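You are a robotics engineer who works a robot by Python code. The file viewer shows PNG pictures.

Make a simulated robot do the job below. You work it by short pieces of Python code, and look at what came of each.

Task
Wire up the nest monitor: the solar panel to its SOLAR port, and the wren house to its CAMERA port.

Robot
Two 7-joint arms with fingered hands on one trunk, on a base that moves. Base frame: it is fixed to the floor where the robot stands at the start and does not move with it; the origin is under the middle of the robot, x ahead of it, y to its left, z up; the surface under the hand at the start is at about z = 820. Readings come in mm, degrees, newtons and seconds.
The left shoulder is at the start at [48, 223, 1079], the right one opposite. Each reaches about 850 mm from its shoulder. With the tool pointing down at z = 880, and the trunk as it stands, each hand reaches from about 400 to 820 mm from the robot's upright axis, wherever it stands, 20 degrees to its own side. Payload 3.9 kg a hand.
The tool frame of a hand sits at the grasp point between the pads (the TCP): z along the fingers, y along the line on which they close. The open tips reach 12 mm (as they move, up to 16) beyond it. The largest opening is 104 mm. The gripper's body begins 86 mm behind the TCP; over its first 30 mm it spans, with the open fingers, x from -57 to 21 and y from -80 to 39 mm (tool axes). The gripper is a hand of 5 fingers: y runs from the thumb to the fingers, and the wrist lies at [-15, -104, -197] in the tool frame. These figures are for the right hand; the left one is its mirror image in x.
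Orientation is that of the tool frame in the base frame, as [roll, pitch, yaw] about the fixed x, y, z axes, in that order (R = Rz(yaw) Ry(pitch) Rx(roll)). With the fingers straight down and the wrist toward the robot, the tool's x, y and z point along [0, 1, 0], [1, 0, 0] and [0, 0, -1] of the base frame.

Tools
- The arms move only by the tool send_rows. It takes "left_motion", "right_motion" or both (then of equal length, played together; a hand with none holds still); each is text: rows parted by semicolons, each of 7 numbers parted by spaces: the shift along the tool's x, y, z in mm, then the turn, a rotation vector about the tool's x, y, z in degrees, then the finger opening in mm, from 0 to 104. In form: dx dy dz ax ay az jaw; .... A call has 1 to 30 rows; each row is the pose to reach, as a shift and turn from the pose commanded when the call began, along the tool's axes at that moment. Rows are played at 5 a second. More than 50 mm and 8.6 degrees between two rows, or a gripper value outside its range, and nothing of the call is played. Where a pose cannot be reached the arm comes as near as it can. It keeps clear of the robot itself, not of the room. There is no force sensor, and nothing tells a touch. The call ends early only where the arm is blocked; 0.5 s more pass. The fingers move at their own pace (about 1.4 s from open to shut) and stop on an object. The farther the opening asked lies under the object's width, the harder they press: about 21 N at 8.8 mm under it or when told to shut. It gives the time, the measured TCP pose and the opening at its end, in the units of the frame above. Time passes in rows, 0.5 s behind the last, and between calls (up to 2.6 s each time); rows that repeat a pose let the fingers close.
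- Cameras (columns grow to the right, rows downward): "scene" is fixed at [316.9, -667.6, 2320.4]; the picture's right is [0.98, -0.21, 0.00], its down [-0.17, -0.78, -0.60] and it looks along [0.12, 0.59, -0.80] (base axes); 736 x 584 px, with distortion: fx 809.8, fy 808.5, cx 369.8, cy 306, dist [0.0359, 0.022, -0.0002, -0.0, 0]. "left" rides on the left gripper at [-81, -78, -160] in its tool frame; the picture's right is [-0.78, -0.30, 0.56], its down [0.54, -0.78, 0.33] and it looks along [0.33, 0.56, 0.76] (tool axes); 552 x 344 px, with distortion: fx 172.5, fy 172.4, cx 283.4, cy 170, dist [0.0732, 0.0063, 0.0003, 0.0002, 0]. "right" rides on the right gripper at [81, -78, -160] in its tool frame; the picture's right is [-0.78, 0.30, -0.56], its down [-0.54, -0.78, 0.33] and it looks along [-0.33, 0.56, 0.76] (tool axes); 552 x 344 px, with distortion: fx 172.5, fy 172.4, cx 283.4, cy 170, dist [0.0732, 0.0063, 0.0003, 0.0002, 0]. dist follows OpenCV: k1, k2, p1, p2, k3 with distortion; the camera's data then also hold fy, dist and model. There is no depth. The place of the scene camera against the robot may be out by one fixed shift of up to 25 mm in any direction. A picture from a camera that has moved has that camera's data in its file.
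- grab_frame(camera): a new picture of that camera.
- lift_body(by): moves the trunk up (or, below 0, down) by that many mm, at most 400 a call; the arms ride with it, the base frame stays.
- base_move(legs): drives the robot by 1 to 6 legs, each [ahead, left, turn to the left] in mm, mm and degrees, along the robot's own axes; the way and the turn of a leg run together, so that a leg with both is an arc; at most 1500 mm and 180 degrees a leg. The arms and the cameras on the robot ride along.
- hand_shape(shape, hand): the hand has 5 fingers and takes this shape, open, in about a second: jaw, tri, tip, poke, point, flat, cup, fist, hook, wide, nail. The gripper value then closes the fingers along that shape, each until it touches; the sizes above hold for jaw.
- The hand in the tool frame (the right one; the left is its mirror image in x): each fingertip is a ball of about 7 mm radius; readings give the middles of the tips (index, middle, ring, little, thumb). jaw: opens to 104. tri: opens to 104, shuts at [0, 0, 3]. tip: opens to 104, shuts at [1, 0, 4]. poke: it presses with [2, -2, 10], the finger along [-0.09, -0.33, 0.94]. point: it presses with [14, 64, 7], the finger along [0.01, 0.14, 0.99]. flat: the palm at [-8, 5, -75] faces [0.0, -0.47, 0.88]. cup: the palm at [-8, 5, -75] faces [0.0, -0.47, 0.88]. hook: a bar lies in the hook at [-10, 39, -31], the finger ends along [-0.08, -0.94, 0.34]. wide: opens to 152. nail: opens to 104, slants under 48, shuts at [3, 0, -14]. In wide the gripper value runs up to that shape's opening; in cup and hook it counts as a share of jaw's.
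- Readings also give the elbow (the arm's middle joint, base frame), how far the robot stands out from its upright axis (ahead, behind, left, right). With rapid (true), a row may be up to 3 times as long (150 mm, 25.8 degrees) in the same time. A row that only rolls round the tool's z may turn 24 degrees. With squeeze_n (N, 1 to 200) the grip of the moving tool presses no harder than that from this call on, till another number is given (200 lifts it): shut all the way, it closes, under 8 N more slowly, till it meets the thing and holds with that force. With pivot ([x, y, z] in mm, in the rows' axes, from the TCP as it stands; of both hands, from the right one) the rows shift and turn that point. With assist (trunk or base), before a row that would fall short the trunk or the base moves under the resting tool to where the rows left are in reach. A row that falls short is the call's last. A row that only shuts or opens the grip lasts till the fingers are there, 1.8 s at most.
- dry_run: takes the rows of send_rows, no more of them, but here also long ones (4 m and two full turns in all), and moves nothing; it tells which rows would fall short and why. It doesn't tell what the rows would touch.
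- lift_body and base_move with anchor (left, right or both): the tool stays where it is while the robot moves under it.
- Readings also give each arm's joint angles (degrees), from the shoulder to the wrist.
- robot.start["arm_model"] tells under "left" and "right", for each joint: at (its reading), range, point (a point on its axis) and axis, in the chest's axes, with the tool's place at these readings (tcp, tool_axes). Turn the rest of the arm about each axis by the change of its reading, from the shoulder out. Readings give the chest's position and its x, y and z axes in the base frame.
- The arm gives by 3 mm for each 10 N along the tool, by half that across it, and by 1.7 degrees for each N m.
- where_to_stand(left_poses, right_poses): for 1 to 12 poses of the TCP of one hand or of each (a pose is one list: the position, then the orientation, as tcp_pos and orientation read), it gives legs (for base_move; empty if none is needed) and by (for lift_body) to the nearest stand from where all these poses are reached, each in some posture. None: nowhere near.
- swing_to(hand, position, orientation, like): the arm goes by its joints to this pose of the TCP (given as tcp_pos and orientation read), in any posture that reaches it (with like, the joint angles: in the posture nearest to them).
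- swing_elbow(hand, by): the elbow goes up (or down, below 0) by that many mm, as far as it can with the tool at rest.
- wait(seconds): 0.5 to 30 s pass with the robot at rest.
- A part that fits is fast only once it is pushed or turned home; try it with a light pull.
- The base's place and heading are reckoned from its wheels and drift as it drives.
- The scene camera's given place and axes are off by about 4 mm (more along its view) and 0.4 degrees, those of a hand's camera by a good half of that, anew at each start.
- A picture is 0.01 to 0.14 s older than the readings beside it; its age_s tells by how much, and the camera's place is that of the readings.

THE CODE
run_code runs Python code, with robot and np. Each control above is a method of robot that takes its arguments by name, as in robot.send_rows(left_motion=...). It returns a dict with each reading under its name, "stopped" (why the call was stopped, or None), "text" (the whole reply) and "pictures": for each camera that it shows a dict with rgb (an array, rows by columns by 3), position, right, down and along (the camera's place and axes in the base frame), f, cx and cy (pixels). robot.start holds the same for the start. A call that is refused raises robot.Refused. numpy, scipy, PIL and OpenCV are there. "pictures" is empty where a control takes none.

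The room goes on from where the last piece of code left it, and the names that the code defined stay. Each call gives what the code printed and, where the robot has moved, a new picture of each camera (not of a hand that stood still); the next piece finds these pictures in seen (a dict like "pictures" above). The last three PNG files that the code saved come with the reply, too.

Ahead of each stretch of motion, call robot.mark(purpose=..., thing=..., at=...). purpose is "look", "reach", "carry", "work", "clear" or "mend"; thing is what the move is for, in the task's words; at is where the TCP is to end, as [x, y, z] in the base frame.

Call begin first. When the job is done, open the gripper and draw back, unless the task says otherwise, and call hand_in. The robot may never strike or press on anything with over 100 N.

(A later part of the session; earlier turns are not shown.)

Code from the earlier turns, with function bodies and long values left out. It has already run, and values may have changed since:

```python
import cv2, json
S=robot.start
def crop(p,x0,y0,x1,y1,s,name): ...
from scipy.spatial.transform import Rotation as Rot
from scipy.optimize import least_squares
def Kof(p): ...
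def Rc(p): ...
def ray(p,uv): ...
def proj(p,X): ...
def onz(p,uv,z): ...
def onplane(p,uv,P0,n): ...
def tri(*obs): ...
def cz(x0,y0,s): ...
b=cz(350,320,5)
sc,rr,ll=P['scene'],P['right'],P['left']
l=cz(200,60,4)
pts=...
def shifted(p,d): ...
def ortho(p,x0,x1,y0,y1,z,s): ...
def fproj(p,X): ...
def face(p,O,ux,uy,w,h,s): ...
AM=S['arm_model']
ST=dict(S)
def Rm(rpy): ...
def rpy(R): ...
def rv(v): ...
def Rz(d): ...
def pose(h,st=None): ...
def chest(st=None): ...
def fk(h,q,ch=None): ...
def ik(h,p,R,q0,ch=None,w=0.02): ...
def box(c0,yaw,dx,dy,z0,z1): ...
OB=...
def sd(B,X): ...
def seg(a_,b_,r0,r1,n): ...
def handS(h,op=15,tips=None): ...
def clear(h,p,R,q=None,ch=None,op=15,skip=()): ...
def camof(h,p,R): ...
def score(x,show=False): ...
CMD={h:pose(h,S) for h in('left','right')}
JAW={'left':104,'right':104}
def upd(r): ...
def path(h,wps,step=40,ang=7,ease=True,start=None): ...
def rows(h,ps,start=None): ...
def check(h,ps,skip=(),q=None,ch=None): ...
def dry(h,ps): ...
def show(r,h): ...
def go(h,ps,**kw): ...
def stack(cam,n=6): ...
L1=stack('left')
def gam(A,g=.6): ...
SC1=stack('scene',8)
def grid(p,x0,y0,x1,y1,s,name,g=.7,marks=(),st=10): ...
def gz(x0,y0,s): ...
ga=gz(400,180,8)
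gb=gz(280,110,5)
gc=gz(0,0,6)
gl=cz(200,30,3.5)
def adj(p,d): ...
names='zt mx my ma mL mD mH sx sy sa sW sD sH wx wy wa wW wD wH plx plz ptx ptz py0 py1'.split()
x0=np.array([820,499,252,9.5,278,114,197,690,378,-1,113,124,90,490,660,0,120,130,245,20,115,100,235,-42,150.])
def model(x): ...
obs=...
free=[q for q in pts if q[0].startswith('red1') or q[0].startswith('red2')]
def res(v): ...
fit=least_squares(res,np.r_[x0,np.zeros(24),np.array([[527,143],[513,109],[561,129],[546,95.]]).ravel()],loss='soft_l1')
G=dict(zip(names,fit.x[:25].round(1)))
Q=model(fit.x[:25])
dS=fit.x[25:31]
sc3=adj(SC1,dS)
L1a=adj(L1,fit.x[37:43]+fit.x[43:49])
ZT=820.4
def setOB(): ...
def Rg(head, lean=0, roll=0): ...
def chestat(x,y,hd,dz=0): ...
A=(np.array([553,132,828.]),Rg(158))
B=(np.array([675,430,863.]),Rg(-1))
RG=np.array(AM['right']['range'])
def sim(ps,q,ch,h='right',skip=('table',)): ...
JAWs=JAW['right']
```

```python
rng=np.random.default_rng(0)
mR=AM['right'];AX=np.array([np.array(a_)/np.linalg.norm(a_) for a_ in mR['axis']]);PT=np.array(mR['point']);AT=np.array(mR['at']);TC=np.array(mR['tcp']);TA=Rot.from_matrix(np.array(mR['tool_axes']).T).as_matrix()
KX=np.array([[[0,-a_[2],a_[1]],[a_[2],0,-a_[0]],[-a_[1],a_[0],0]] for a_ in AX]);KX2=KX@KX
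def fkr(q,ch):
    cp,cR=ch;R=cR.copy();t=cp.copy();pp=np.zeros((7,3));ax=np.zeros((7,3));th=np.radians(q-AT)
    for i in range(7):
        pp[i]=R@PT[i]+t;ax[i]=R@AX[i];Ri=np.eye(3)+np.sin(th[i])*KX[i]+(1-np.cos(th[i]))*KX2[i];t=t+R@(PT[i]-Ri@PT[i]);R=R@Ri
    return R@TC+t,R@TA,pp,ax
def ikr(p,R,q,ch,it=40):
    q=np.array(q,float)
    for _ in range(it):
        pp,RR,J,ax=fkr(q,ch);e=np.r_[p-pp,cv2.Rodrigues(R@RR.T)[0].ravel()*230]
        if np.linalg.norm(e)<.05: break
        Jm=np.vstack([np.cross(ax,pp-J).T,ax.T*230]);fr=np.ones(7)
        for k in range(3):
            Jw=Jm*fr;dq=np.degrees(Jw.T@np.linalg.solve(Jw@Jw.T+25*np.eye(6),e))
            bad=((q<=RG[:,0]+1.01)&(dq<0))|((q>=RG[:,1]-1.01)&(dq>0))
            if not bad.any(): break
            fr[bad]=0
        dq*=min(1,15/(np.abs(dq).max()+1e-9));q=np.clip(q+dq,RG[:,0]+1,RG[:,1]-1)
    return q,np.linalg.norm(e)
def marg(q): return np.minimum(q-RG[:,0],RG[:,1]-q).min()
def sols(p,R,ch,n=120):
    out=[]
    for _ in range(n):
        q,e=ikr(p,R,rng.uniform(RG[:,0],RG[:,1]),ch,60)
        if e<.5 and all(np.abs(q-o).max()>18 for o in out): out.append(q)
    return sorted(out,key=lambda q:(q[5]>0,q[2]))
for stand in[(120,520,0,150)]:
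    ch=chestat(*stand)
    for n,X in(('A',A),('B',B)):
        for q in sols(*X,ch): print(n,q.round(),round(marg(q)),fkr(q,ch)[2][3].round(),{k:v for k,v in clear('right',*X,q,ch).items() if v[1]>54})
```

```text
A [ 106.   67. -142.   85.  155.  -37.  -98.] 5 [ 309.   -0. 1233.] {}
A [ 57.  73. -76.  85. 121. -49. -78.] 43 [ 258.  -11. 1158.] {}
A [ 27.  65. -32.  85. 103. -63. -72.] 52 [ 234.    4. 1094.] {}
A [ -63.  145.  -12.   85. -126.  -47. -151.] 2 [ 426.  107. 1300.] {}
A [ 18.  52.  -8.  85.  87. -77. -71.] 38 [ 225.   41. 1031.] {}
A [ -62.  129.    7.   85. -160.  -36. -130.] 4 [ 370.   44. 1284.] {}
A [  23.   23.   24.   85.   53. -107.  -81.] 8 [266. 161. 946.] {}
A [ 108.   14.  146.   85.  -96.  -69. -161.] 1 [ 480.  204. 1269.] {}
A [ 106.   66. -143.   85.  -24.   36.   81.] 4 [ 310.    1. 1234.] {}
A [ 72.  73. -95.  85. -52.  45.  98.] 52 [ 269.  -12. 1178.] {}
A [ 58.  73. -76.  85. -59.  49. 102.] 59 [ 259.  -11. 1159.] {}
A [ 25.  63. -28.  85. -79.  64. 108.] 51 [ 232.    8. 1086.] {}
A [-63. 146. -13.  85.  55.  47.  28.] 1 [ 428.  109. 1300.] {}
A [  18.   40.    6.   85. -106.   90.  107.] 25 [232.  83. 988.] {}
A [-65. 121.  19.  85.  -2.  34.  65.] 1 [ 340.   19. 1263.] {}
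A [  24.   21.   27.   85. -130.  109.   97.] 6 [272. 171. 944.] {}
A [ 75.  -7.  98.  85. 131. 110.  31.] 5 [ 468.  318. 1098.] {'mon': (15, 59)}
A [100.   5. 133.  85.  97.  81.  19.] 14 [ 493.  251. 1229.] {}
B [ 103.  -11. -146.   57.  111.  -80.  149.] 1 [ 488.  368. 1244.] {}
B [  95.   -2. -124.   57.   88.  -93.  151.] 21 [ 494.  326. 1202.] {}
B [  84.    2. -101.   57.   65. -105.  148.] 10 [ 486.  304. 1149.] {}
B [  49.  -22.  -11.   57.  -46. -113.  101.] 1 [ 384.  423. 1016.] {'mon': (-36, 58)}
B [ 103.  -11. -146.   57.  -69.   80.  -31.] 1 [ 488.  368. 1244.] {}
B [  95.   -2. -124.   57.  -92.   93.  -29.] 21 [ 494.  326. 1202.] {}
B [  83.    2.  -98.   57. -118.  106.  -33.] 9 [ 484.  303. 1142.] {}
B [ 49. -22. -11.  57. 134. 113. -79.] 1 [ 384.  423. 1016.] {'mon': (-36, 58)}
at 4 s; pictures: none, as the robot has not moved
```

```python
print([onz(sc3,u,1150).round() for u in((48,380),(160,512),(45,528),(150,385))])
def dirh(h): return np.array([np.cos(np.radians(h)),np.sin(np.radians(h)),0])
PS=np.array([472.5,422.5,863]);PC=np.array([484,354.7,863]);PW=np.array([489,689,863.])
KP={'A':A,'B':B,'C':(np.array([538,97,828.]),Rg(158,35)),'D':(PS-dirh(9.6)*22,Rg(9.6,35)),'E':(np.array([662,275,828.]),Rg(79,40)),'F':(PC-dirh(9.6)*22,Rg(9.6,40)),'G':(np.array([702,270,828.]),Rg(79,40)),'H':(PW-dirh(0)*22,Rg(0,40))}
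def selfcl(q,ch):
    J=fkr(q,ch)[2];e=np.array(seg(J[5],J[3],62,55,5));Bx=(ch[0]+ch[1]@[10,0,-150],ch[1],np.array([100,150,250.]))
    return (sd(Bx,e[:,:3])-e[:,3]).min()
def armcl(q,ch):
    J=fkr(q,ch)[2];e=np.array(seg(J[5],J[3],48,58,6)[1:]+seg(J[3],J[1],58,60,4));return min((sd(Bx,e[:,:3])-e[:,3]).min() for Bx in OB.values())
seeds=[np.array(s,float) for s in([57,73,-76,85,121,-49,-78],[95,-2,-124,57,88,-93,151],[84,2,-101,57,65,-100,140],[60,40,-70,90,90,-70,20],[100,30,-100,100,90,-80,120],[30,40,-30,90,60,-70,60],[120,20,-110,110,100,-80,130])]
def best(X,ch):
    b_=(-99,None)
    for s in seeds:
        q,e=ikr(*X,s,ch,25)
        if e<.5 and q[5]<0:
            m=min(marg(q),q[3]-20,(selfcl(q,ch))*.6,armcl(q,ch)*.8)
            if m>b_[0]: b_=(m,q)
    return b_
import itertools
RES={}
for stand in itertools.product((0,60,120),(400,480,560,640),(-15,0,15),(0,100,180)):
    ch=chestat(*stand);RES[stand]={k:round(best(X,ch)[0]) for k,X in KP.items()}
for combo in('AB','CD','EF','GH','ABC','CDEF','DEFG','EFGH','ABCDEFG'):
    o=sorted(RES,key=lambda s:-min(RES[s][k] for k in combo))[:5]
    print(combo)
    for s in o: print('  ',s,RES[s])
```

```text
[array([ -47.,  142., 1150.]), array([ 122., -132., 1150.]), array([ -45., -120., 1150.]), array([ 118.,   96., 1150.])]
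AB
   (60, 640, 15, 180) {'A': 27, 'B': 25, 'C': -99, 'D': 11, 'E': 34, 'F': 12, 'G': 28, 'H': -27}
   (120, 640, 0, 180) {'A': 35, 'B': 24, 'C': -99, 'D': 5, 'E': 39, 'F': 11, 'G': 38, 'H': -42}
   (60, 560, 15, 180) {'A': 49, 'B': 23, 'C': -99, 'D': 3, 'E': 48, 'F': 14, 'G': 48, 'H': -99}
   (60, 480, 15, 180) {'A': 57, 'B': 22, 'C': 9, 'D': 0, 'E': 56, 'F': 9, 'G': 58, 'H': -99}
   (60, 640, 0, 100) {'A': 29, 'B': 22, 'C': -99, 'D': 1, 'E': 40, 'F': 6, 'G': 36, 'H': -99}
CD
   (60, 480, 15, 180) {'A': 57, 'B': 22, 'C': 9, 'D': 0, 'E': 56, 'F': 9, 'G': 58, 'H': -99}
   (0, 400, 15, 180) {'A': 57, 'B': -99, 'C': -6, 'D': 2, 'E': 57, 'F': 6, 'G': 45, 'H': -99}
   (0, 480, 15, 0) {'A': 45, 'B': 12, 'C': 14, 'D': -7, 'E': 50, 'F': -1, 'G': 60, 'H': -99}
   (60, 400, 0, 180) {'A': 62, 'B': -99, 'C': 9, 'D': -8, 'E': 58, 'F': 1, 'G': 47, 'H': -99}
   (0, 400, 15, 100) {'A': 54, 'B': -99, 'C': 24, 'D': -13, 'E': 55, 'F': 2, 'G': 58, 'H': -99}
EF
   (0, 560, 0, 180) {'A': 13, 'B': -99, 'C': -99, 'D': 11, 'E': 28, 'F': 23, 'G': 2, 'H': -99}
   (60, 560, 0, 180) {'A': 38, 'B': 8, 'C': -99, 'D': 8, 'E': 46, 'F': 21, 'G': 35, 'H': -99}
   (60, 560, -15, 180) {'A': 15, 'B': -99, 'C': -99, 'D': 7, 'E': 29, 'F': 20, 'G': 4, 'H': -99}
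   (0, 640, 15, 180) {'A': -13, 'B': 24, 'C': -99, 'D': 13, 'E': 31, 'F': 19, 'G': 10, 'H': 2}
   (0, 560, -15, 100) {'A': -99, 'B': -99, 'C': -99, 'D': 8, 'E': 18, 'F': 20, 'G': -99, 'H': -99}
GH
   (0, 560, 15, 180) {'A': 32, 'B': 11, 'C': -99, 'D': 5, 'E': 44, 'F': 18, 'G': 31, 'H': 2}
   (0, 640, 15, 180) {'A': -13, 'B': 24, 'C': -99, 'D': 13, 'E': 31, 'F': 19, 'G': 10, 'H': 2}
   (0, 640, 15, 100) {'A': 19, 'B': 21, 'C': -99, 'D': 2, 'E': 35, 'F': 7, 'G': 31, 'H': -1}
   (60, 640, 0, 180) {'A': 12, 'B': 24, 'C': -99, 'D': 16, 'E': 34, 'F': 18, 'G': 19, 'H': -6}
   (120, 640, -15, 180) {'A': 15, 'B': 17, 'C': -99, 'D': 9, 'E': 36, 'F': 18, 'G': 21, 'H': -26}
ABC
   (60, 480, 15, 100) {'A': 49, 'B': 19, 'C': 25, 'D': -30, 'E': 45, 'F': 2, 'G': 54, 'H': -99}
   (120, 480, 0, 100) {'A': 48, 'B': 16, 'C': 27, 'D': -44, 'E': 43, 'F': -18, 'G': 52, 'H': -99}
   (60, 400, 15, 100) {'A': 42, 'B': 15, 'C': 32, 'D': -45, 'E': 41, 'F': -21, 'G': 50, 'H': -99}
   (60, 480, 15, 0) {'A': 41, 'B': 15, 'C': 21, 'D': -39, 'E': 36, 'F': -99, 'G': 45, 'H': -99}
   (120, 400, 15, 180) {'A': 39, 'B': 14, 'C': 31, 'D': -43, 'E': 41, 'F': -24, 'G': 49, 'H': -99}
CDEF
   (60, 480, 15, 180) {'A': 57, 'B': 22, 'C': 9, 'D': 0, 'E': 56, 'F': 9, 'G': 58, 'H': -99}
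   (0, 400, 15, 180) {'A': 57, 'B': -99, 'C': -6, 'D': 2, 'E': 57, 'F': 6, 'G': 45, 'H': -99}
   (0, 480, 15, 0) {'A': 45, 'B': 12, 'C': 14, 'D': -7, 'E': 50, 'F': -1, 'G': 60, 'H': -99}
   (60, 400, 0, 180) {'A': 62, 'B': -99, 'C': 9, 'D': -8, 'E': 58, 'F': 1, 'G': 47, 'H': -99}
   (0, 400, 15, 100) {'A': 54, 'B': -99, 'C': 24, 'D': -13, 'E': 55, 'F': 2, 'G': 58, 'H': -99}
DEFG
   (60, 640, 0, 180) {'A': 12, 'B': 24, 'C': -99, 'D': 16, 'E': 34, 'F': 18, 'G': 19, 'H': -6}
   (60, 640, 15, 180) {'A': 27, 'B': 25, 'C': -99, 'D': 11, 'E': 34, 'F': 12, 'G': 28, 'H': -27}
   (0, 640, 15, 180) {'A': -13, 'B': 24, 'C': -99, 'D': 13, 'E': 31, 'F': 19, 'G': 10, 'H': 2}
   (120, 640, -15, 180) {'A': 15, 'B': 17, 'C': -99, 'D': 9, 'E': 36, 'F': 18, 'G': 21, 'H': -26}
   (60, 560, 0, 180) {'A': 38, 'B': 8, 'C': -99, 'D': 8, 'E': 46, 'F': 21, 'G': 35, 'H': -99}
EFGH
   (0, 560, 15, 180) {'A': 32, 'B': 11, 'C': -99, 'D': 5, 'E': 44, 'F': 18, 'G': 31, 'H': 2}
   (0, 640, 15, 180) {'A': -13, 'B': 24, 'C': -99, 'D': 13, 'E': 31, 'F': 19, 'G': 10, 'H': 2}
   (0, 640, 15, 100) {'A': 19, 'B': 21, 'C': -99, 'D': 2, 'E': 35, 'F': 7, 'G': 31, 'H': -1}
   (60, 640, 0, 180) {'A': 12, 'B': 24, 'C': -99, 'D': 16, 'E': 34, 'F': 18, 'G': 19, 'H': -6}
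   (120, 640, -15, 180) {'A': 15, 'B': 17, 'C': -99, 'D': 9, 'E': 36, 'F': 18, 'G': 21, 'H': -26}
ABCDEFG
   (60, 480, 15, 180) {'A': 57, 'B': 22, 'C': 9, 'D': 0, 'E': 56, 'F': 9, 'G': 58, 'H': -99}
   (0, 480, 15, 0) {'A': 45, 'B': 12, 'C': 14, 'D': -7, 'E': 50, 'F': -1, 'G': 60, 'H': -99}
   (120, 560, 15, 180) {'A': 37, 'B': 12, 'C': 2, 'D': -14, 'E': 51, 'F': 3, 'G': 52, 'H': -99}
   (60, 480, 0, 100) {'A': 53, 'B': -8, 'C': 6, 'D': -18, 'E': 57, 'F': 3, 'G': 56, 'H': -99}
   (120, 480, 0, 180) {'A': 55, 'B': 14, 'C': 19, 'D': -21, 'E': 54, 'F': 1, 'G': 60, 'H': -99}
at 4 s; pictures: none, as the robot has not moved
```

```python
def leg(x,y,hd):
    bx,by,bh=ST['robot x, y, heading'];d=(Rz(-bh)@[x-bx,y-by,0])[:2];th=np.radians(hd-bh)
    V=np.eye(2) if abs(th)<1e-4 else np.array([[np.sin(th),-(1-np.cos(th))],[1-np.cos(th),np.sin(th)]])/th
    a_=np.linalg.solve(V,d);return [round(float(a_[0]),1),round(float(a_[1]),1),round(float(hd-bh),1)]
def sync():
    for h in('left','right'): CMD[h]=pose(h)
def rep(r): print({k:v for k,v in r.items() if k not in('pictures','text')})
ch=chestat(75,485,15,170);print({k:round(best(X,ch)[0]) for k,X in KP.items()})
robot.mark(purpose='reach',thing='red cable plug for the solar panel',at=[553,132,828])
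lg=leg(75,485,15);print(lg)
r=upd(robot.base_move(legs=[lg]));rep(r)
if not r['stopped']:
    r=upd(robot.lift_body(by=170));r=upd(robot.hand_shape(shape='tip',hand='right'));rep(r)
sync()
```

```text
{'A': 53, 'B': 19, 'C': 19, 'D': -7, 'E': 52, 'F': 7, 'G': 61, 'H': -99}
[139.6, 472.8, 14.9]
{'stopped': None, 'time_s': 6.8, 'left_tcp_pos': [323.7, 1063.5, 932.6], 'left_orientation': [107.9, -9.8, 99.8], 'left_opening': 103.9, 'left_shape': 'jaw', 'left_fingertips': [[-6.6, 58.1, 3.3], [10.6, 58.7, 4.1], [27.9, 59.4, 0.5], [43.1, 57.2, -18.8], [-0.9, -59.3, 2.5]], 'left_joint angles': [15.1, 7.9, 71.1, 110.9, 97.4, -73.9, -72.7], 'left_elbow': [96.0, 777.4, 759.8], 'right_tcp_pos': [507.5, 538.8, 1263.5], 'right_orientation': [-179.9, 0.0, 104.8], 'right_opening': 103.6, 'right_shape': 'jaw', 'right_fingertips': [[6.0, 58.1, 2.9], [-10.7, 58.7, 4.3], [-27.9, 59.7, 0.3], [-42.7, 57.1, -19.4], [0.4, -58.0, 2.4]], 'right_joint angles': [138.7, 18.5, -70.6, 81.8, -88.8, 111.0, -115.8], 'right_elbow': [425.5, 247.7, 1292.2], 'trunk travel left (down, up)': [-199.0, 192.0], 'robot x, y, heading': [75.7, 477.6, 14.9], 'stands out': [510.0, 415.0, 599.0, 384.0], 'chest position': [83.8, 477.0, 1082.4], 'chest axes': [[0.9585, 0.2525, -0.1326], [-0.2547, 0.967, -0.0001], [0.1282, 0.0339, 0.9912]]}
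{'stopped': None, 'time_s': 10.3, 'left_tcp_pos': [323.4, 1067.5, 1101.8], 'left_orientation': [107.8, -9.6, 99.9], 'left_opening': 103.9, 'left_shape': 'jaw', 'left_fingertips': [[-6.6, 58.1, 3.3], [10.6, 58.7, 4.1], [27.9, 59.4, 0.5], [43.1, 57.2, -18.8], [-0.9, -59.3, 2.5]], 'left_joint angles': [4.6, 11.1, 62.2, 106.9, 99.7, -64.1, -76.7], 'left_elbow': [38.9, 781.9, 937.0], 'right_tcp_pos': [505.4, 541.3, 1435.5], 'right_orientation': [-179.8, 0.1, 104.8], 'right_opening': 97.7, 'right_shape': 'tip', 'right_fingertips': [[0.3, 57.5, 1.9], [-8.8, -3.6, -46.1], [-24.9, -7.4, -53.6], [-35.1, -9.3, -56.4], [0.4, -58.0, 2.4]], 'right_joint angles': [129.2, 17.0, -72.5, 76.6, -92.2, 108.1, -120.5], 'right_elbow': [396.5, 249.4, 1459.9], 'trunk travel left (down, up)': [-369.0, 22.0], 'robot x, y, heading': [75.7, 477.6, 14.9], 'stands out': [500.0, 320.0, 600.0, 374.0], 'chest position': [47.1, 469.8, 1255.1], 'chest axes': [[0.967, 0.2547, -0.0029], [-0.2547, 0.967, -0.0013], [0.0025, 0.002, 1.0]]}
at 10 s; pictures: scene, right, left
```

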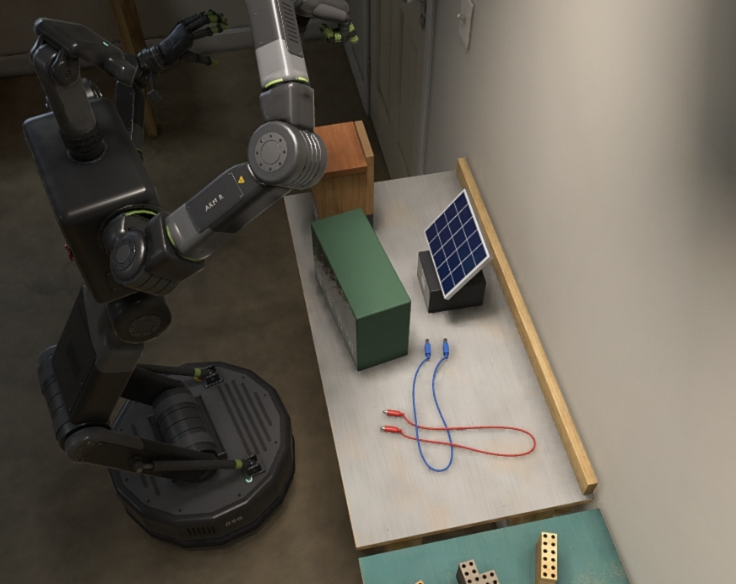

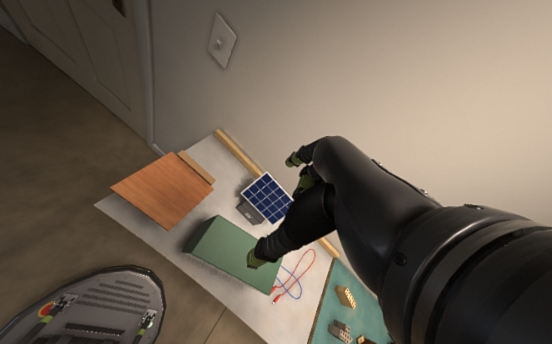

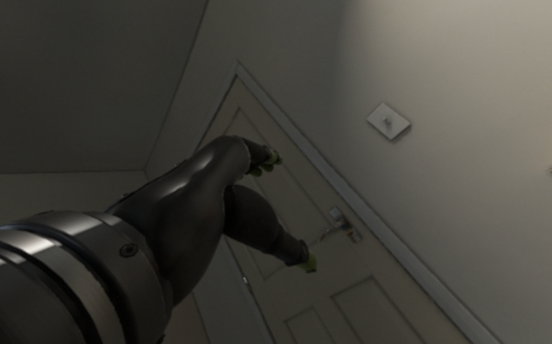

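```python
def handS(h,op=15,tips=None):
    g=op/2+7;s=[]
    s+=seg([0.5,g,3],[7,g*.6+22,-35],7,9,4)+seg([7,g*.6+22,-35],[13,20,-78],9,11,4)
    s+=seg([0,-g,3],[0,-g*.6-25,-45],7,11,4)+seg([0,-g*.6-25,-45],[-3,-55,-105],11,20,4)
    for x,xt,zt in((-9,-9,-46),(-28,-25,-54),(-47,-35,-56)): s+=seg([xt,-6,zt],[(x+xt)/2,22,zt+8],7,9,3)+seg([(x+xt)/2,22,zt+8],[x,22,-82],9,11,3)
    for x in(5,-17,-41): s+=seg([x,15,-85],[x*.5-7,-45,-130],17,22,4)
    s+=seg([-15,-50,-132],[-15,-80,-165],32,42,3)
    s+=[[84,-83,-167,20]]+seg([81,-83,-167],[20,-80,-165],8,10,4)
    s=np.array(s,float)
    if h=='left': s[:,0]*=-1
    return s
ch=chest();print(fkr(np.array(ST['right_joint angles']),ch)[0],ST['right_tcp_pos'])
for k,X in KP.items():
    m,q=best(X,ch);print(k,round(m),None if q is None else q.round())
for dx,dy in((30,0),(40,20),(50,0),(50,-20)):
    c2=(ch[0]+[dx,dy,0],ch[1]);print(dx,dy,{k:(round(best(X,c2)[0]),None if best(X,c2)[1] is None else round(best(X,c2)[1][3])) for k,X in KP.items() if k in 'ABC'})
R2=stack('right',8)
grid(R2,90,130,330,320,5,'a.png',marks=fproj(R2,np.array([v for k,v in Q.items() if k[1]=='t' or k[0]=='p' or k=='mbff' or k=='sbff'])))
```

```text
[ 505.7  539.8 1436.1] [505.4, 541.3, 1435.5]
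A 58 [  2.  65. -15.  81. 103. -57. -71.]
B 11 [  68.    2.  -77.   31.   43. -103.  134.]
C -1 [  57.   51. -102.   19.  157.  -94.  -89.]
D -8 [   1.    6.  -44.  114.  -48. -114.  132.]
E 58 [ 25.  59. -51.  84.  48. -15.  71.]
F 6 [  -3.   19.  -41.  121.  -42. -109.  139.]
G 54 [ 35.  56. -58.  74.  69. -14.  52.]
H -99 None
30 0 {'A': (57, 87), 'B': (21, 47), 'C': (20, 40)}
40 20 {'A': (52, 87), 'B': (19, 56), 'C': (18, 38)}
50 0 {'A': (50, 91), 'B': (17, 55), 'C': (28, 48)}
50 -20 {'A': (50, 94), 'B': (18, 51), 'C': (32, 53)}
at 13 s; pictures: a.png
```

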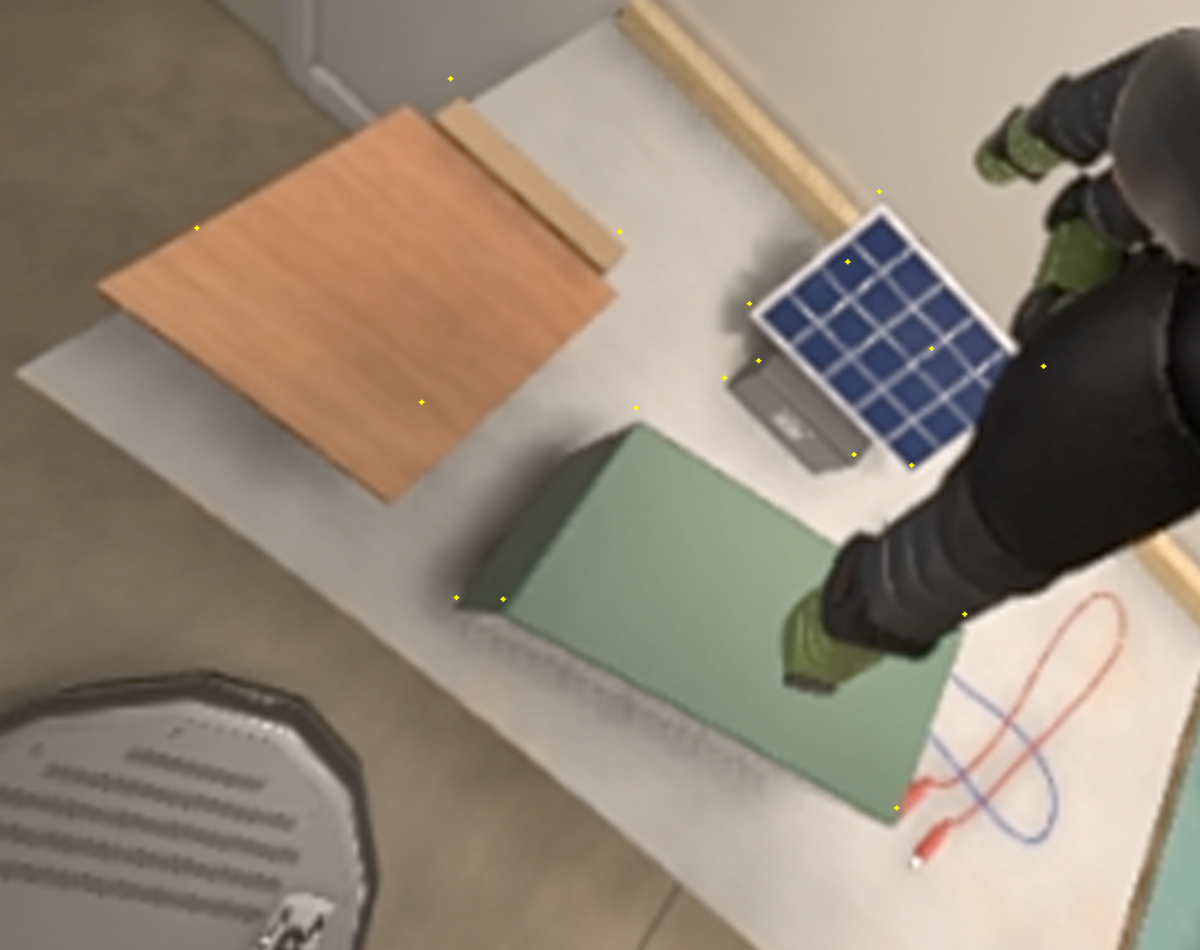

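```python
c2=(ch[0]+[45,0,0],ch[1])
PG=(np.array([545,120,940.]),Rg(158))
q0=np.array(ST['right_joint angles'])
for seed in([57,73,-76,85,121,-49,-78],[80,60,-100,85,130,-40,-85],[30,65,-35,85,103,-60,-72]):
    q1,e=ikr(*PG,seed,c2);print('goal',q1.round(),e)
    pa_,pb_=fkr(q0,c2)[0],PG[0]
    for t in np.linspace(0,1,11):
        q=q0+(q1-q0)*t;p,R,J,_=fkr(q,c2);u=(pb_-pa_)/np.linalg.norm(pb_-pa_);d=p-pa_
        print('  ',p.round(),round(np.linalg.norm(d-(d@u)*u)),clear('right',p,R,q,c2,op=60))
    q=q1
    ps2=path('right',[A,([580,130,900],Rg(140)),([660,150,920],Rg(70)),([670,230,920],Rg(0)),([665,430,900],Rg(0)),B],start=PG,step=60,ang=15,ease=False)
    for p,R,j in ps2:
        q,e=ikr(p,R,q,c2)
    print('end',q.round(),e)
```

```text
goal [ 53.  97. -78. 102. 128. -44. -72.] 0.032419305050699086
   [ 551.  540. 1436.] 0 {}
   [ 527.  565. 1396.] 51 {}
   [ 506.  575. 1405.] 65 {}
   [ 526.  561. 1447.] 27 {}
   [ 599.  516. 1478.] 66 {}
   [ 705.  442. 1458.] 179 {}
   [ 798.  348. 1370.] 270 {}
   [ 833.  252. 1230.] 298 {'wall': (25, 0)}
   [ 788.  174. 1083.] 247 {}
   [678. 129. 976.] 134 {}
   [545. 120. 940.] 0 {}
end [  69.   11.  -88.   53.   56. -108.  149.] 0.0002493880189594277
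goal [  85.   97. -107.  102.  123.  -48.  -68.] 6.0521266654931804e-05
   [ 551.  540. 1436.] 0 {}
   [ 531.  562. 1403.] 43 {}
   [ 512.  573. 1412.] 57 {}
   [ 526.  565. 1452.] 26 {}
   [ 591.  528. 1491.] 60 {}
   [ 693.  456. 1486.] 172 {}
   [ 790.  357. 1413.] 271 {}
   [ 835.  250. 1278.] 311 {'wall': (22, 0)}
   [ 798.  164. 1122.] 265 {}
   [688. 119. 996.] 147 {}
   [545. 120. 940.] 0 {}
end [  74.   11. -100.   53.   67. -103.  152.] 0.00025203896033960287
goal [  6. 102. -40. 102. 143. -38. -82.] 0.0006923729515642669
   [ 551.  540. 1436.] 0 {}
   [ 523.  565. 1385.] 59 {}
   [ 505.  565. 1397.] 64 {}
   [ 539.  531. 1437.] 14 {}
   [ 628.  463. 1453.] 104 {}
   [ 735.  371. 1407.] 216 {}
   [ 810.  272. 1298.] 286 {}
   [ 819.  185. 1159.] 287 {'wall': (36, 0)}
   [ 760.  127. 1033.] 221 {}
   [656. 106. 956.] 113 {}
   [545. 120. 940.] 0 {}
end [  69.   11.  -88.   53.   56. -108.  149.] 0.00024938801614660447
at 13 s; pictures: none, as the robot has not moved
```

```python
def swingeval(q0,q1,ch,full=False):
    pa_,pb_=fkr(q0,ch)[0],fkr(q1,ch)[0];u=(pb_-pa_);L=np.linalg.norm(u);u/=L;dev=0;zmin=9999;cl=99
    for t in np.linspace(0,1,13):
        q=q0+(q1-q0)*t;p,R,J,_=fkr(q,ch);d=p-pa_;dev=max(dev,np.linalg.norm(d-np.clip(d@u,0,L)*u));zmin=min(zmin,p[2])
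        if full: cl=min([cl,selfcl(q,ch)]+[v[0] for v in clear('right',p,R,q,ch,op=100).values()]);print(p.round(),q.round(),cl)
    return dev,zmin-min(pa_[2],pb_[2]),cl
cand=[]
for i in range(2500):
    p=rng.uniform([430,50,950],[680,400,1300]);hd=rng.uniform(90,175);ln=rng.uniform(-25,25);ro=rng.uniform(-40,15)
    q1,e=ikr(p,Rg(hd,ln,ro),np.array([53,97,-78,102,115,-44,-72])+rng.normal(0,1,7)*[40,15,30,0,20,0,10],c2,20)
    if e>.5 or q1[5]>-15 or marg(q1)<12: continue
    dev,sk,_=swingeval(q0,q1,c2)
    cand.append((dev,np.linalg.norm(p-PG[0])+4*np.degrees(Rot.from_matrix(Rg(hd,ln,ro)@PG[1].T).magnitude()),p,hd,ln,ro,q1,sk))
print(len(cand),min(c_[0] for c_ in cand))
for lim in(170,195,230):
    print(lim)
    for c_ in sorted([c_ for c_ in cand if c_[0]<lim and c_[7]>-45],key=lambda c_:c_[1])[:5]: print(round(c_[0]),round(c_[1]),c_[2].round(),np.round(c_[3:6]),c_[6].round(),round(c_[7]))
```

```text
1243 108.8718285408352
170
162 246 [557. 310. 977.] [165. -11.  -1.] [  92.   79. -109.  123.   83.  -38.  -21.] 0
151 268 [526. 318. 970.] [150.   4.  14.] [ 63.  88. -88. 125.  95. -20. -20.] 0
132 316 [584. 337. 992.] [147. -19.   3.] [ 60.  73. -73. 130.  45. -53.  19.] 0
144 324 [ 616.  264. 1000.] [128. -20.   8.] [ 40.  80. -54. 129.  34. -54.  35.] 0
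158 324 [ 525.  379. 1035.] [157.   3.  11.] [ 35.  73. -39. 129.  84. -48.  -5.] 0
195
193 199 [ 595.  199. 1009.] [154. -20.  -3.] [ 67.  93. -78. 121.  80. -41. -26.] 0
162 246 [557. 310. 977.] [165. -11.  -1.] [  92.   79. -109.  123.   83.  -38.  -21.] 0
151 268 [526. 318. 970.] [150.   4.  14.] [ 63.  88. -88. 125.  95. -20. -20.] 0
190 275 [ 529.  292. 1068.] [169. -10.  -1.] [ 59.  87. -56. 129.  98. -56. -29.] 0
181 284 [628. 351. 983.] [155.  -2.   8.] [  85.   70. -101.  108.   96.  -32.  -19.] 0
230
214 124 [492. 164. 972.] [154. -11.  -3.] [ 74. 108. -95. 129.  93. -36. -39.] 0
205 149 [517. 168. 970.] [146. -14.  10.] [  93.  113. -116.  128.   90.  -25.  -38.] 0
221 182 [ 475.  215. 1018.] [166.  -6.   0.] [ 68. 106. -80. 131. 109. -45. -48.] 0
214 193 [616. 231. 967.] [155. -10.  10.] [ 43.  87. -62. 109. 107. -29. -47.] 0
193 199 [ 595.  199. 1009.] [154. -20.  -3.] [ 67.  93. -78. 121.  80. -41. -26.] 0
at 13 s; pictures: none, as the robot has not moved
```

```python
for c_ in sorted([c_ for c_ in cand if c_[0]<190 and c_[7]>-30 and c_[2][2]>1110],key=lambda c_:c_[1])[:8]: print(round(c_[0]),round(c_[1]),c_[2].round(),np.round(c_[3:6]),c_[6].round(),round(c_[7]))
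for p,o in(([590,300,1120],(140,-15,0)),([600,330,1120],(135,-10,0)),([580,280,1130],(140,-20,-10))):
    q1,e=ikr(np.array(p,float),Rg(*o),[60,85,-60,125,70,-60,-10],c2);print(p,o,q1.round(),e,swingeval(q0,q1,c2))
```

```text
182 342 [ 510.  346. 1127.] [168.   7.   1.] [ 96.  77. -84. 121. 115. -65. -18.] 0
174 347 [ 536.  277. 1113.] [170. -19. -16.] [ 88.  79. -73. 130.  90. -77. -21.] 0
188 363 [ 594.  342. 1146.] [145.  -3.  -5.] [101.  67. -84. 115.  94. -71.   8.] 0
166 364 [ 588.  339. 1139.] [147. -12.  -2.] [ 88.  69. -71. 123.  82. -73.   9.] 0
141 395 [ 610.  376. 1116.] [147. -13.   7.] [ 80.  68. -70. 124.  70. -61.  15.] 0
190 399 [ 571.  319. 1181.] [166. -20.  -2.] [ 95.  76. -70. 124.  95. -71. -17.] 0
175 423 [ 635.  343. 1122.] [129. -11.   0.] [ 84.  64. -71. 118.  68. -75.  26.] 0
149 448 [ 518.  371. 1114.] [129.  18.  -5.] [ 78.  74. -66. 128.  93. -66.  36.] 0
[590, 300, 1120] (140, -15, 0) [ 69.  75. -53. 128.  73. -73.  12.] 0.0028623686730701154 (np.float64(175.00102704629535), np.float64(0.0), 99)
[600, 330, 1120] (135, -10, 0) [ 70.  68. -54. 124.  71. -78.  20.] 1.676047349536561e-05 (np.float64(174.67889891170114), np.float64(0.0), 99)
[580, 280, 1130] (140, -20, -10) [ 73.  71. -53. 127.  73. -88.   8.] 0.0491585364812044 (np.float64(187.28212216656533), np.float64(2.2737367544323206e-13), 99)
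at 13 s; pictures: none, as the robot has not moved
```

```python
SW=(np.array([565,310,1125.]),Rg(155,-12,-5));q1,e=ikr(*SW,[88,75,-72,125,88,-72,-5],c2);print(q1,e,swingeval(q0,q1,c2,True))
bx,by,bh=ST['robot x, y, heading']
r=upd(robot.base_move(legs=[leg(bx+42,by,bh)]));print(r['stopped'],r['robot x, y, heading'],r['chest position'])
try:
    r=upd(robot.swing_to(hand='right',position=list(SW[0]),orientation=list(rpy(SW[1])),like=[float(v) for v in q1]));CMD['right']=SW;show(r,'right');print(r['chest position'])
except robot.Refused as ex: print(ex)
CMD['left']=pose('left')
```

```text
[ 551.  540. 1436.] [ 129.   17.  -72.   77.  -92.  108. -120.] 99
[ 520.  582. 1421.] [ 126.   22.  -72.   81.  -77.   93. -111.] 99
[ 480.  610. 1433.] [ 122.   27.  -72.   85.  -62.   78. -101.] 99
[ 452.  620. 1471.] [119.  32. -72.  89. -47.  63. -91.] 99
[ 450.  611. 1522.] [115.  37. -72.  93. -32.  48. -82.] 99
[ 482.  588. 1567.] [112.  42. -72.  97. -17.  34. -72.] 99
[ 543.  554. 1587.] [108.  46. -72. 101.  -2.  19. -62.] 99
[ 616.  514. 1567.] [105.  51. -72. 105.  13.   4. -53.] 99
[ 680.  473. 1505.] [102.  56. -72. 109.  28. -11. -43.] 99
[ 715.  432. 1410.] [ 98.  61. -72. 113.  43. -26. -33.] 99
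[ 707.  392. 1301.] [ 95.  66. -72. 117.  59. -41. -23.] 99
[ 654.  351. 1199.] [ 91.  71. -72. 121.  74. -56. -14.] 99
[ 565.  310. 1125.] [ 88.  76. -72. 125.  89. -71.  -4.] 99
[ 87.7  76.  -71.8 125.2  88.7 -70.8  -4. ] 4.180043060344336e-05 (np.float64(175.93179582250184), np.float64(0.0), 99)
None [114.5, 478.1, 14.7] [92.0, 469.7, 1255.0]
t 22.1 stopped: None tcp [564.7, 310.0, 1125.2] [-174.9, 12.0, 156.1] open 97.7 q [88.9, 75.5, -72.5, 124.3, 89.2, -71.2, -4.4] elbow [361.9, -12.3, 1254.5]
  meas-cmd [-0.3  0.   0.2] [-0.  -0.1  0. ]
[89.8, 467.5, 1251.9]
at 22 s; pictures: scene, right, left
```

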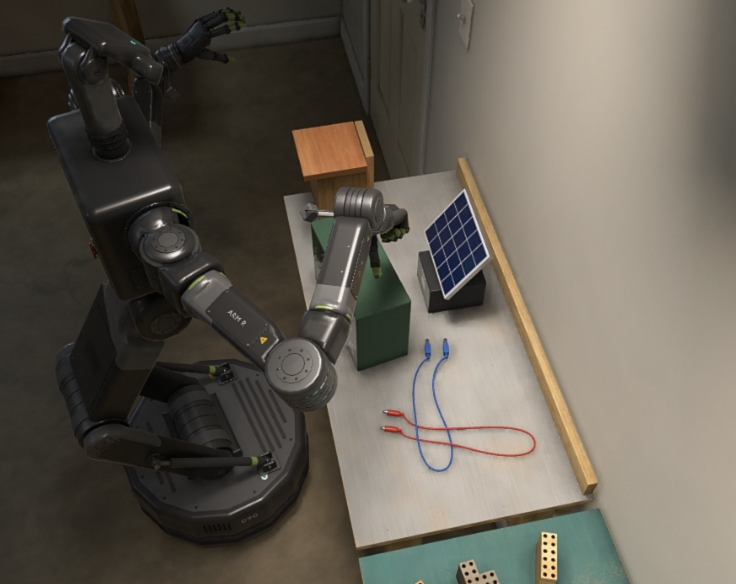

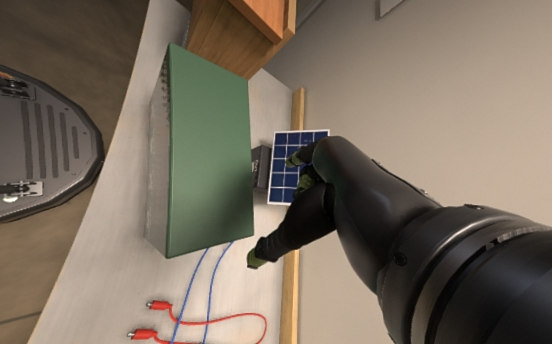

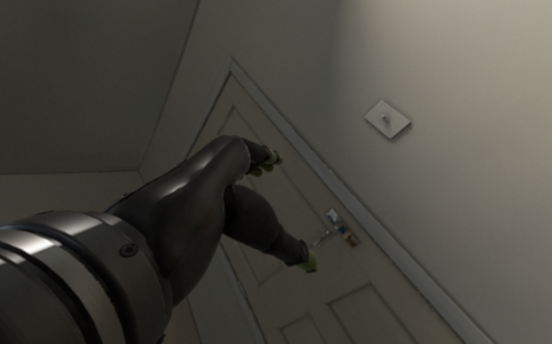

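```python
R3=stack('right',8);print(R3['position'])
grid(R3,110,30,340,344,3.6,'a.png',marks=fproj(R3,np.array([v for k,v in Q.items() if k[1]=='t' or k[0]=='p' or k in('mbff','mbnf')])))
```

```text
[ 435.8  298.5 1270. ]
at 25 s; pictures: a.png
```

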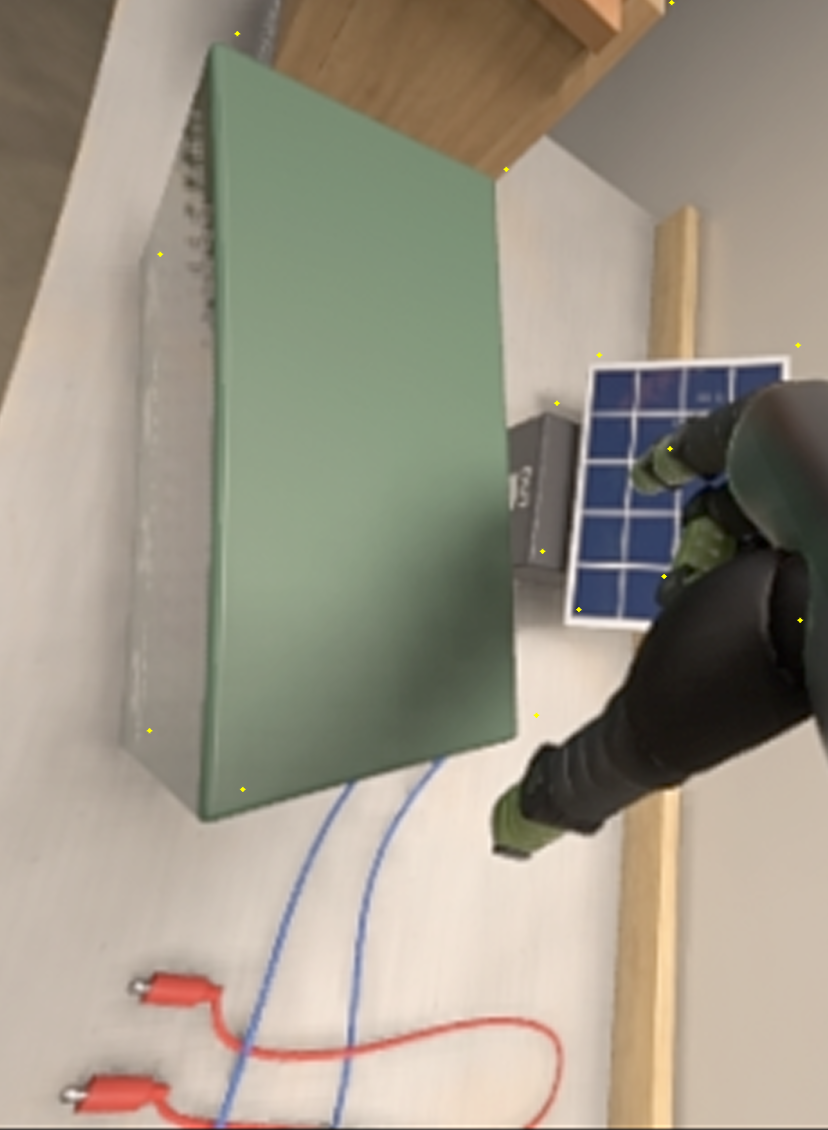

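```python
g3=gz(110,30,3.6);g2=gz(90,130,5)
PIC={'S':(sc,'scene',0),'R':(rr,'right',0),'L0':(ll,'left',0),'L1':(L1,'left',0),'R2':(R2,'right',1),'R3':(R3,'right',2)}
OBS=list(obs)+[('R3','mtff',g3(215,42)),('R3','mtfb',g3(495,180)),('R3','mtnb',g3(517,737)),('R3','mtnf',g3(203,822)),('R3','mbnf',g3(122,743)),('R3','mbff',g3(142,258)),
('R3','plf',g3(590,365)),('R3','ptf',g3(790,357)),('R3','pln',g3(566,625)),('R3','stff',g3(547,412)),('R3','stnf',g3(531,568)),('R3','wtnb',g3(665,12)),
('R3','r1t',g3(129,985)),('R3','r2t',g3(60,1094)),
('R2','mtff',g2(504,613)),('R2','mtfb',g2(638,422)),('R2','mtnf',g2(894,827)),('R2','mbff',g2(456,607)),('R2','plf',g2(750,314)),('R2','ptf',g2(882,204)),('R2','pln',g2(913,474)),('R2','sbff',g2(726,386)),('R2','sbnf',g2(817,474)),('R2','wtfb',g2(461,99)),('R2','wtnb',g2(627,249)),('R2','r2t',g2(912,867))]
OBS+=[('S','r1t',b(165,460)),('R','r1t',gc(933,1021)),('L0','r1t',l(866,365)),('S','r2t',b(152,541)),('R','r2t',gc(995,1084)),('L0','r2t',l(944,352))]
FREE={'r1t':np.array([530.6,140.8,827.]),'r2t':np.array([516.7,105.5,827.])}
XM=fit.x[:25].copy();BI={'scene':fit.x[25:31].copy(),'right':fit.x[31:37].copy(),'left':fit.x[37:43].copy()};TS={0:np.zeros(3),1:np.zeros(3),2:np.zeros(3)};PN={}
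PIV=np.array([600,400,0.])
def w2o(X,T): return (np.array(X)-PIV)@Rz(T[2]).T+PIV+[T[0],T[1],0]
def o2w(X,T): return (np.array(X)-PIV-[T[0],T[1],0])@Rz(T[2])+PIV
def BA(verbose=1.2):
    global XM,G,Q
    pk=[k for k in PIC if PIC[k][1]!='scene'];tk=[k for k in TS if k];fk_=list(FREE)
    v0=np.r_[XM,BI['scene'],BI['right'],BI['left'],np.ravel([TS[k] for k in tk]),np.ravel([PN.get(k,np.zeros(6)) for k in pk]),np.ravel([FREE[k] for k in fk_])]
    def un(v):
        i=43;bi=dict(zip(('scene','right','left'),v[25:43].reshape(3,6)));T={0:np.zeros(3),**dict(zip(tk,v[i:i+3*len(tk)].reshape(-1,3)))};i+=3*len(tk)
        pn=dict(zip(pk,v[i:i+6*len(pk)].reshape(-1,6)));i+=6*len(pk);return v[:25],bi,T,pn,dict(zip(fk_,v[i:].reshape(-1,3)))
    by={k:[o for o in OBS if o[0]==k] for k in PIC};order=[o for k in PIC for o in by[k]]
    def f(v):
        x,bi,T,pn,F=un(v);Qq={**model(x),**F};r=[]
        for k,(p,cn,s) in PIC.items():
            if not by[k]: continue
            C=adj(p,bi[cn]+pn.get(k,0));r.append(((fproj(C,w2o([Qq[o[1]] for o in by[k]],T[s]))-[o[2] for o in by[k]])/np.array([[o[3] if len(o)>3 else .5] for o in by[k]])).ravel())
        r+=[bi['scene']/[13,13,13,.3,.3,.3],bi['right']/[1.8,1.8,1.8,.25,.25,.25],bi['left']/[1.8,1.8,1.8,.25,.25,.25],(x-x0)/100]+[pn[k]/[.7,.7,.7,.12,.12,.12] for k in pk]+[T[k]/[30,30,2] for k in tk]
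        return np.concatenate(r)
    ft=least_squares(f,v0,loss='soft_l1',x_scale='jac',max_nfev=40);x,bi,T,pn,F=un(ft.x);XM=x;BI.update(bi);TS.update(T);PN.update(pn);FREE.update(F)
    G=dict(zip(names,x));Q=model(x);print({k:round(float(v),1) for k,v in G.items()})
    print('bias',{k:v.round(2).tolist() for k,v in bi.items()});print('T',{k:v.round(2).tolist() for k,v in T.items()});print({k:v.round(1).tolist() for k,v in F.items()})
    print('out',[(o[0],o[1],e.round(1).tolist()) for o,e in zip(order,ft.fun[:2*len(order)].reshape(-1,2)) if np.abs(e).max()>verbose*2]);print('pn',{k:v.round(1).tolist() for k,v in pn.items()})
def setOBs(s):
    global ZT
    ZT=G['zt'];setOB();T=TS[s]
    OB['wall']=box((870,-500),0,100,1500,700,2000);OB['roof']=box(Q['wbnf']+[-33,-15,0],G['wa'],145,150,1054,1072)
    for k,(c_,R,hf) in list(OB.items()): OB[k]=(w2o(c_,T),Rz(T[2])@R,hf)
def cam(k): return adj(PIC[k][0],BI[PIC[k][1]]+PN.get(k,0))
BA();setOBs(2)
```

```text
{'zt': 820.8, 'mx': 500.6, 'my': 252.9, 'ma': 9.6, 'mL': 276.5, 'mD': 116.9, 'mH': 194.3, 'sx': 690.0, 'sy': 371.4, 'sa': -0.8, 'sW': 116.2, 'sD': 126.3, 'sH': 80.8, 'wx': 487.7, 'wy': 626.8, 'wa': 0.4, 'wW': 118.7, 'wD': 128.0, 'wH': 265.3, 'plx': 19.7, 'plz': 102.8, 'ptx': 105.9, 'ptz': 223.5, 'py0': -39.5, 'py1': 157.4}
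bias {'scene': [12.95, -0.91, 3.76, 0.22, -0.12, -0.16], 'right': [1.03, 0.74, -0.96, 0.16, -0.17, 0.36], 'left': [0.44, 1.2, 2.9, 0.18, -0.05, 0.09]}
T {0: [0.0, 0.0, 0.0], 1: [-6.26, -11.75, -0.36], 2: [-4.92, -11.82, -0.42]}
{'r1t': [531.2, 141.6, 823.5], 'r2t': [517.2, 105.6, 822.7]}
out []
pn {'R': [0.1, 0.1, -0.1, 0.0, -0.1, 0.0], 'L0': [0.1, 0.1, 0.1, 0.0, -0.0, 0.0], 'L1': [-0.1, 0.1, 0.1, 0.0, 0.0, -0.0], 'R2': [-0.0, 0.0, 0.0, -0.0, 0.1, -0.0], 'R3': [0.0, -0.0, -0.0, 0.0, -0.0, 0.0]}
at 25 s; pictures: none, as the robot has not moved
```

```python
def check(h,ps,skip=(),q=None,ch=None):
    q=np.array(ST[h+'_joint angles']) if q is None else q;ch=ch or chest()
    for p,R,j in ps:
        q,e=ikr(p,R,q,ch);print(p,round(j),q.round(0),round(e,1),round(selfcl(q,ch)),clear(h,p,R,q,ch,op=j,skip=skip))
    return q
JAW['right']=97.7
g1=w2o(FREE['r1t'],TS[2])-24*dirh(157.6);print(g1)
ps=path('right',[([552,175,1070],Rg(157,-5,-2),60),([g1[0],g1[1],985],Rg(157.6),36),([g1[0],g1[1],880],Rg(157.6),26)])
check('right',ps);print(dry('right',ps))
```

```text
[546.5 121.2 823.5]
[ 563.1  290.2 1122.5] 93 [ 88.  79. -72. 124.  92. -70.  -8.] 0.0 238 {}
[ 559.8  255.1 1113.7] 84 [ 86.  86. -73. 123.  97. -67. -17.] 0.0 257 {}
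[ 556.6  221.6 1099.8] 75 [ 84.  91. -74. 121. 102. -65. -26.] 0.0 277 {}
[ 553.5  190.3 1081.4] 65 [ 82.  96. -76. 117. 107. -62. -35.] 0.0 297 {}
[ 550.7  162.1 1058.5] 55 [ 80.  99. -80. 114. 112. -60. -44.] 0.0 316 {}
[ 548.3  138.7 1030.8] 46 [ 78. 100. -84. 110. 116. -58. -53.] 0.0 329 {}
[546.7 122.9 998.2] 38 [ 76. 100. -88. 106. 121. -55. -60.] 0.0 339 {}
[546.5 121.2 962. ] 33 [ 74.  98. -93. 103. 123. -50. -65.] 0.0 342 {}
[546.5 121.2 925.5] 29 [ 72.  95. -97. 101. 125. -45. -70.] 0.0 343 {}
[546.5 121.2 894.6] 26 [  70.   93. -100.   98.  129.  -40.  -75.] 0.0 344 {}
[546.5 121.2 880. ] 26 [  69.   91. -102.   97.  131.  -38.  -77.] 0.0 344 {}
every row is in reach
right fingertips at the last pose, as now bent (base frame): [[569.0, 175.0, 878.0], [553.0, 114.0, 927.0], [567.0, 105.0, 935.0], [576.0, 99.0, 941.0], [524.0, 66.0, 878.0]]
at 27 s; pictures: scene
```

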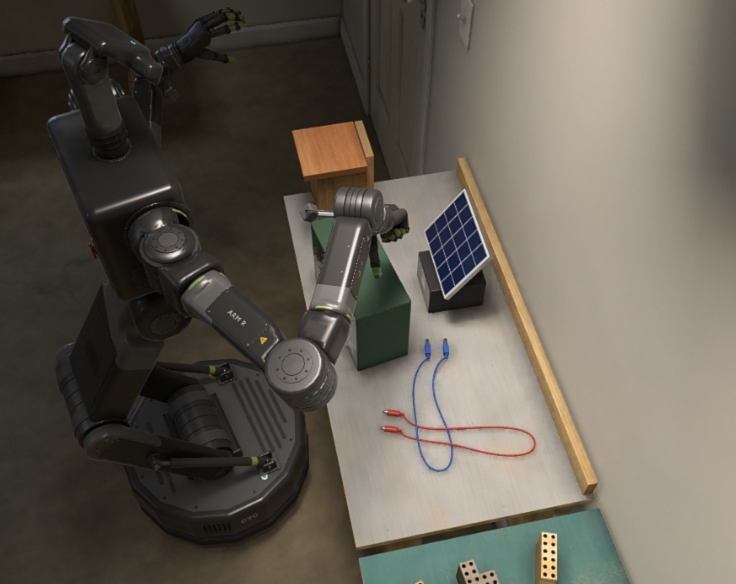

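```python
robot.mark(purpose='reach',thing='red cable plug for the solar panel',at=[546,121,828])
r=go('right',ps);print(r['right_fingertips'])
R4=stack('right',8);PIC['R4']=(R4,'right',2)
grid(R4,200,130,340,250,8,'a.png',marks=fproj(cam('R4'),w2o([FREE['r1t'],FREE['r2t']],TS[2])))
```

```text
t 30.1 stopped: None tcp [546.8, 119.6, 879.9] [180.0, 0.0, 157.4] open 23.6 q [64.1, 91.2, -97.3, 96.2, 131.2, -38.5, -78.0] elbow [276.2, -51.3, 1242.9]
  meas-cmd [ 0.3 -1.6 -0.1] [ 0.  -0.  -0.2]
[[-0.4, 17.4, 3.6], [-8.6, -3.9, -48.3], [-24.3, -6.9, -56.4], [-36.2, -8.0, -61.5], [-0.4, -19.4, 2.4]]
at 30 s; pictures: scene, right, a.png
```

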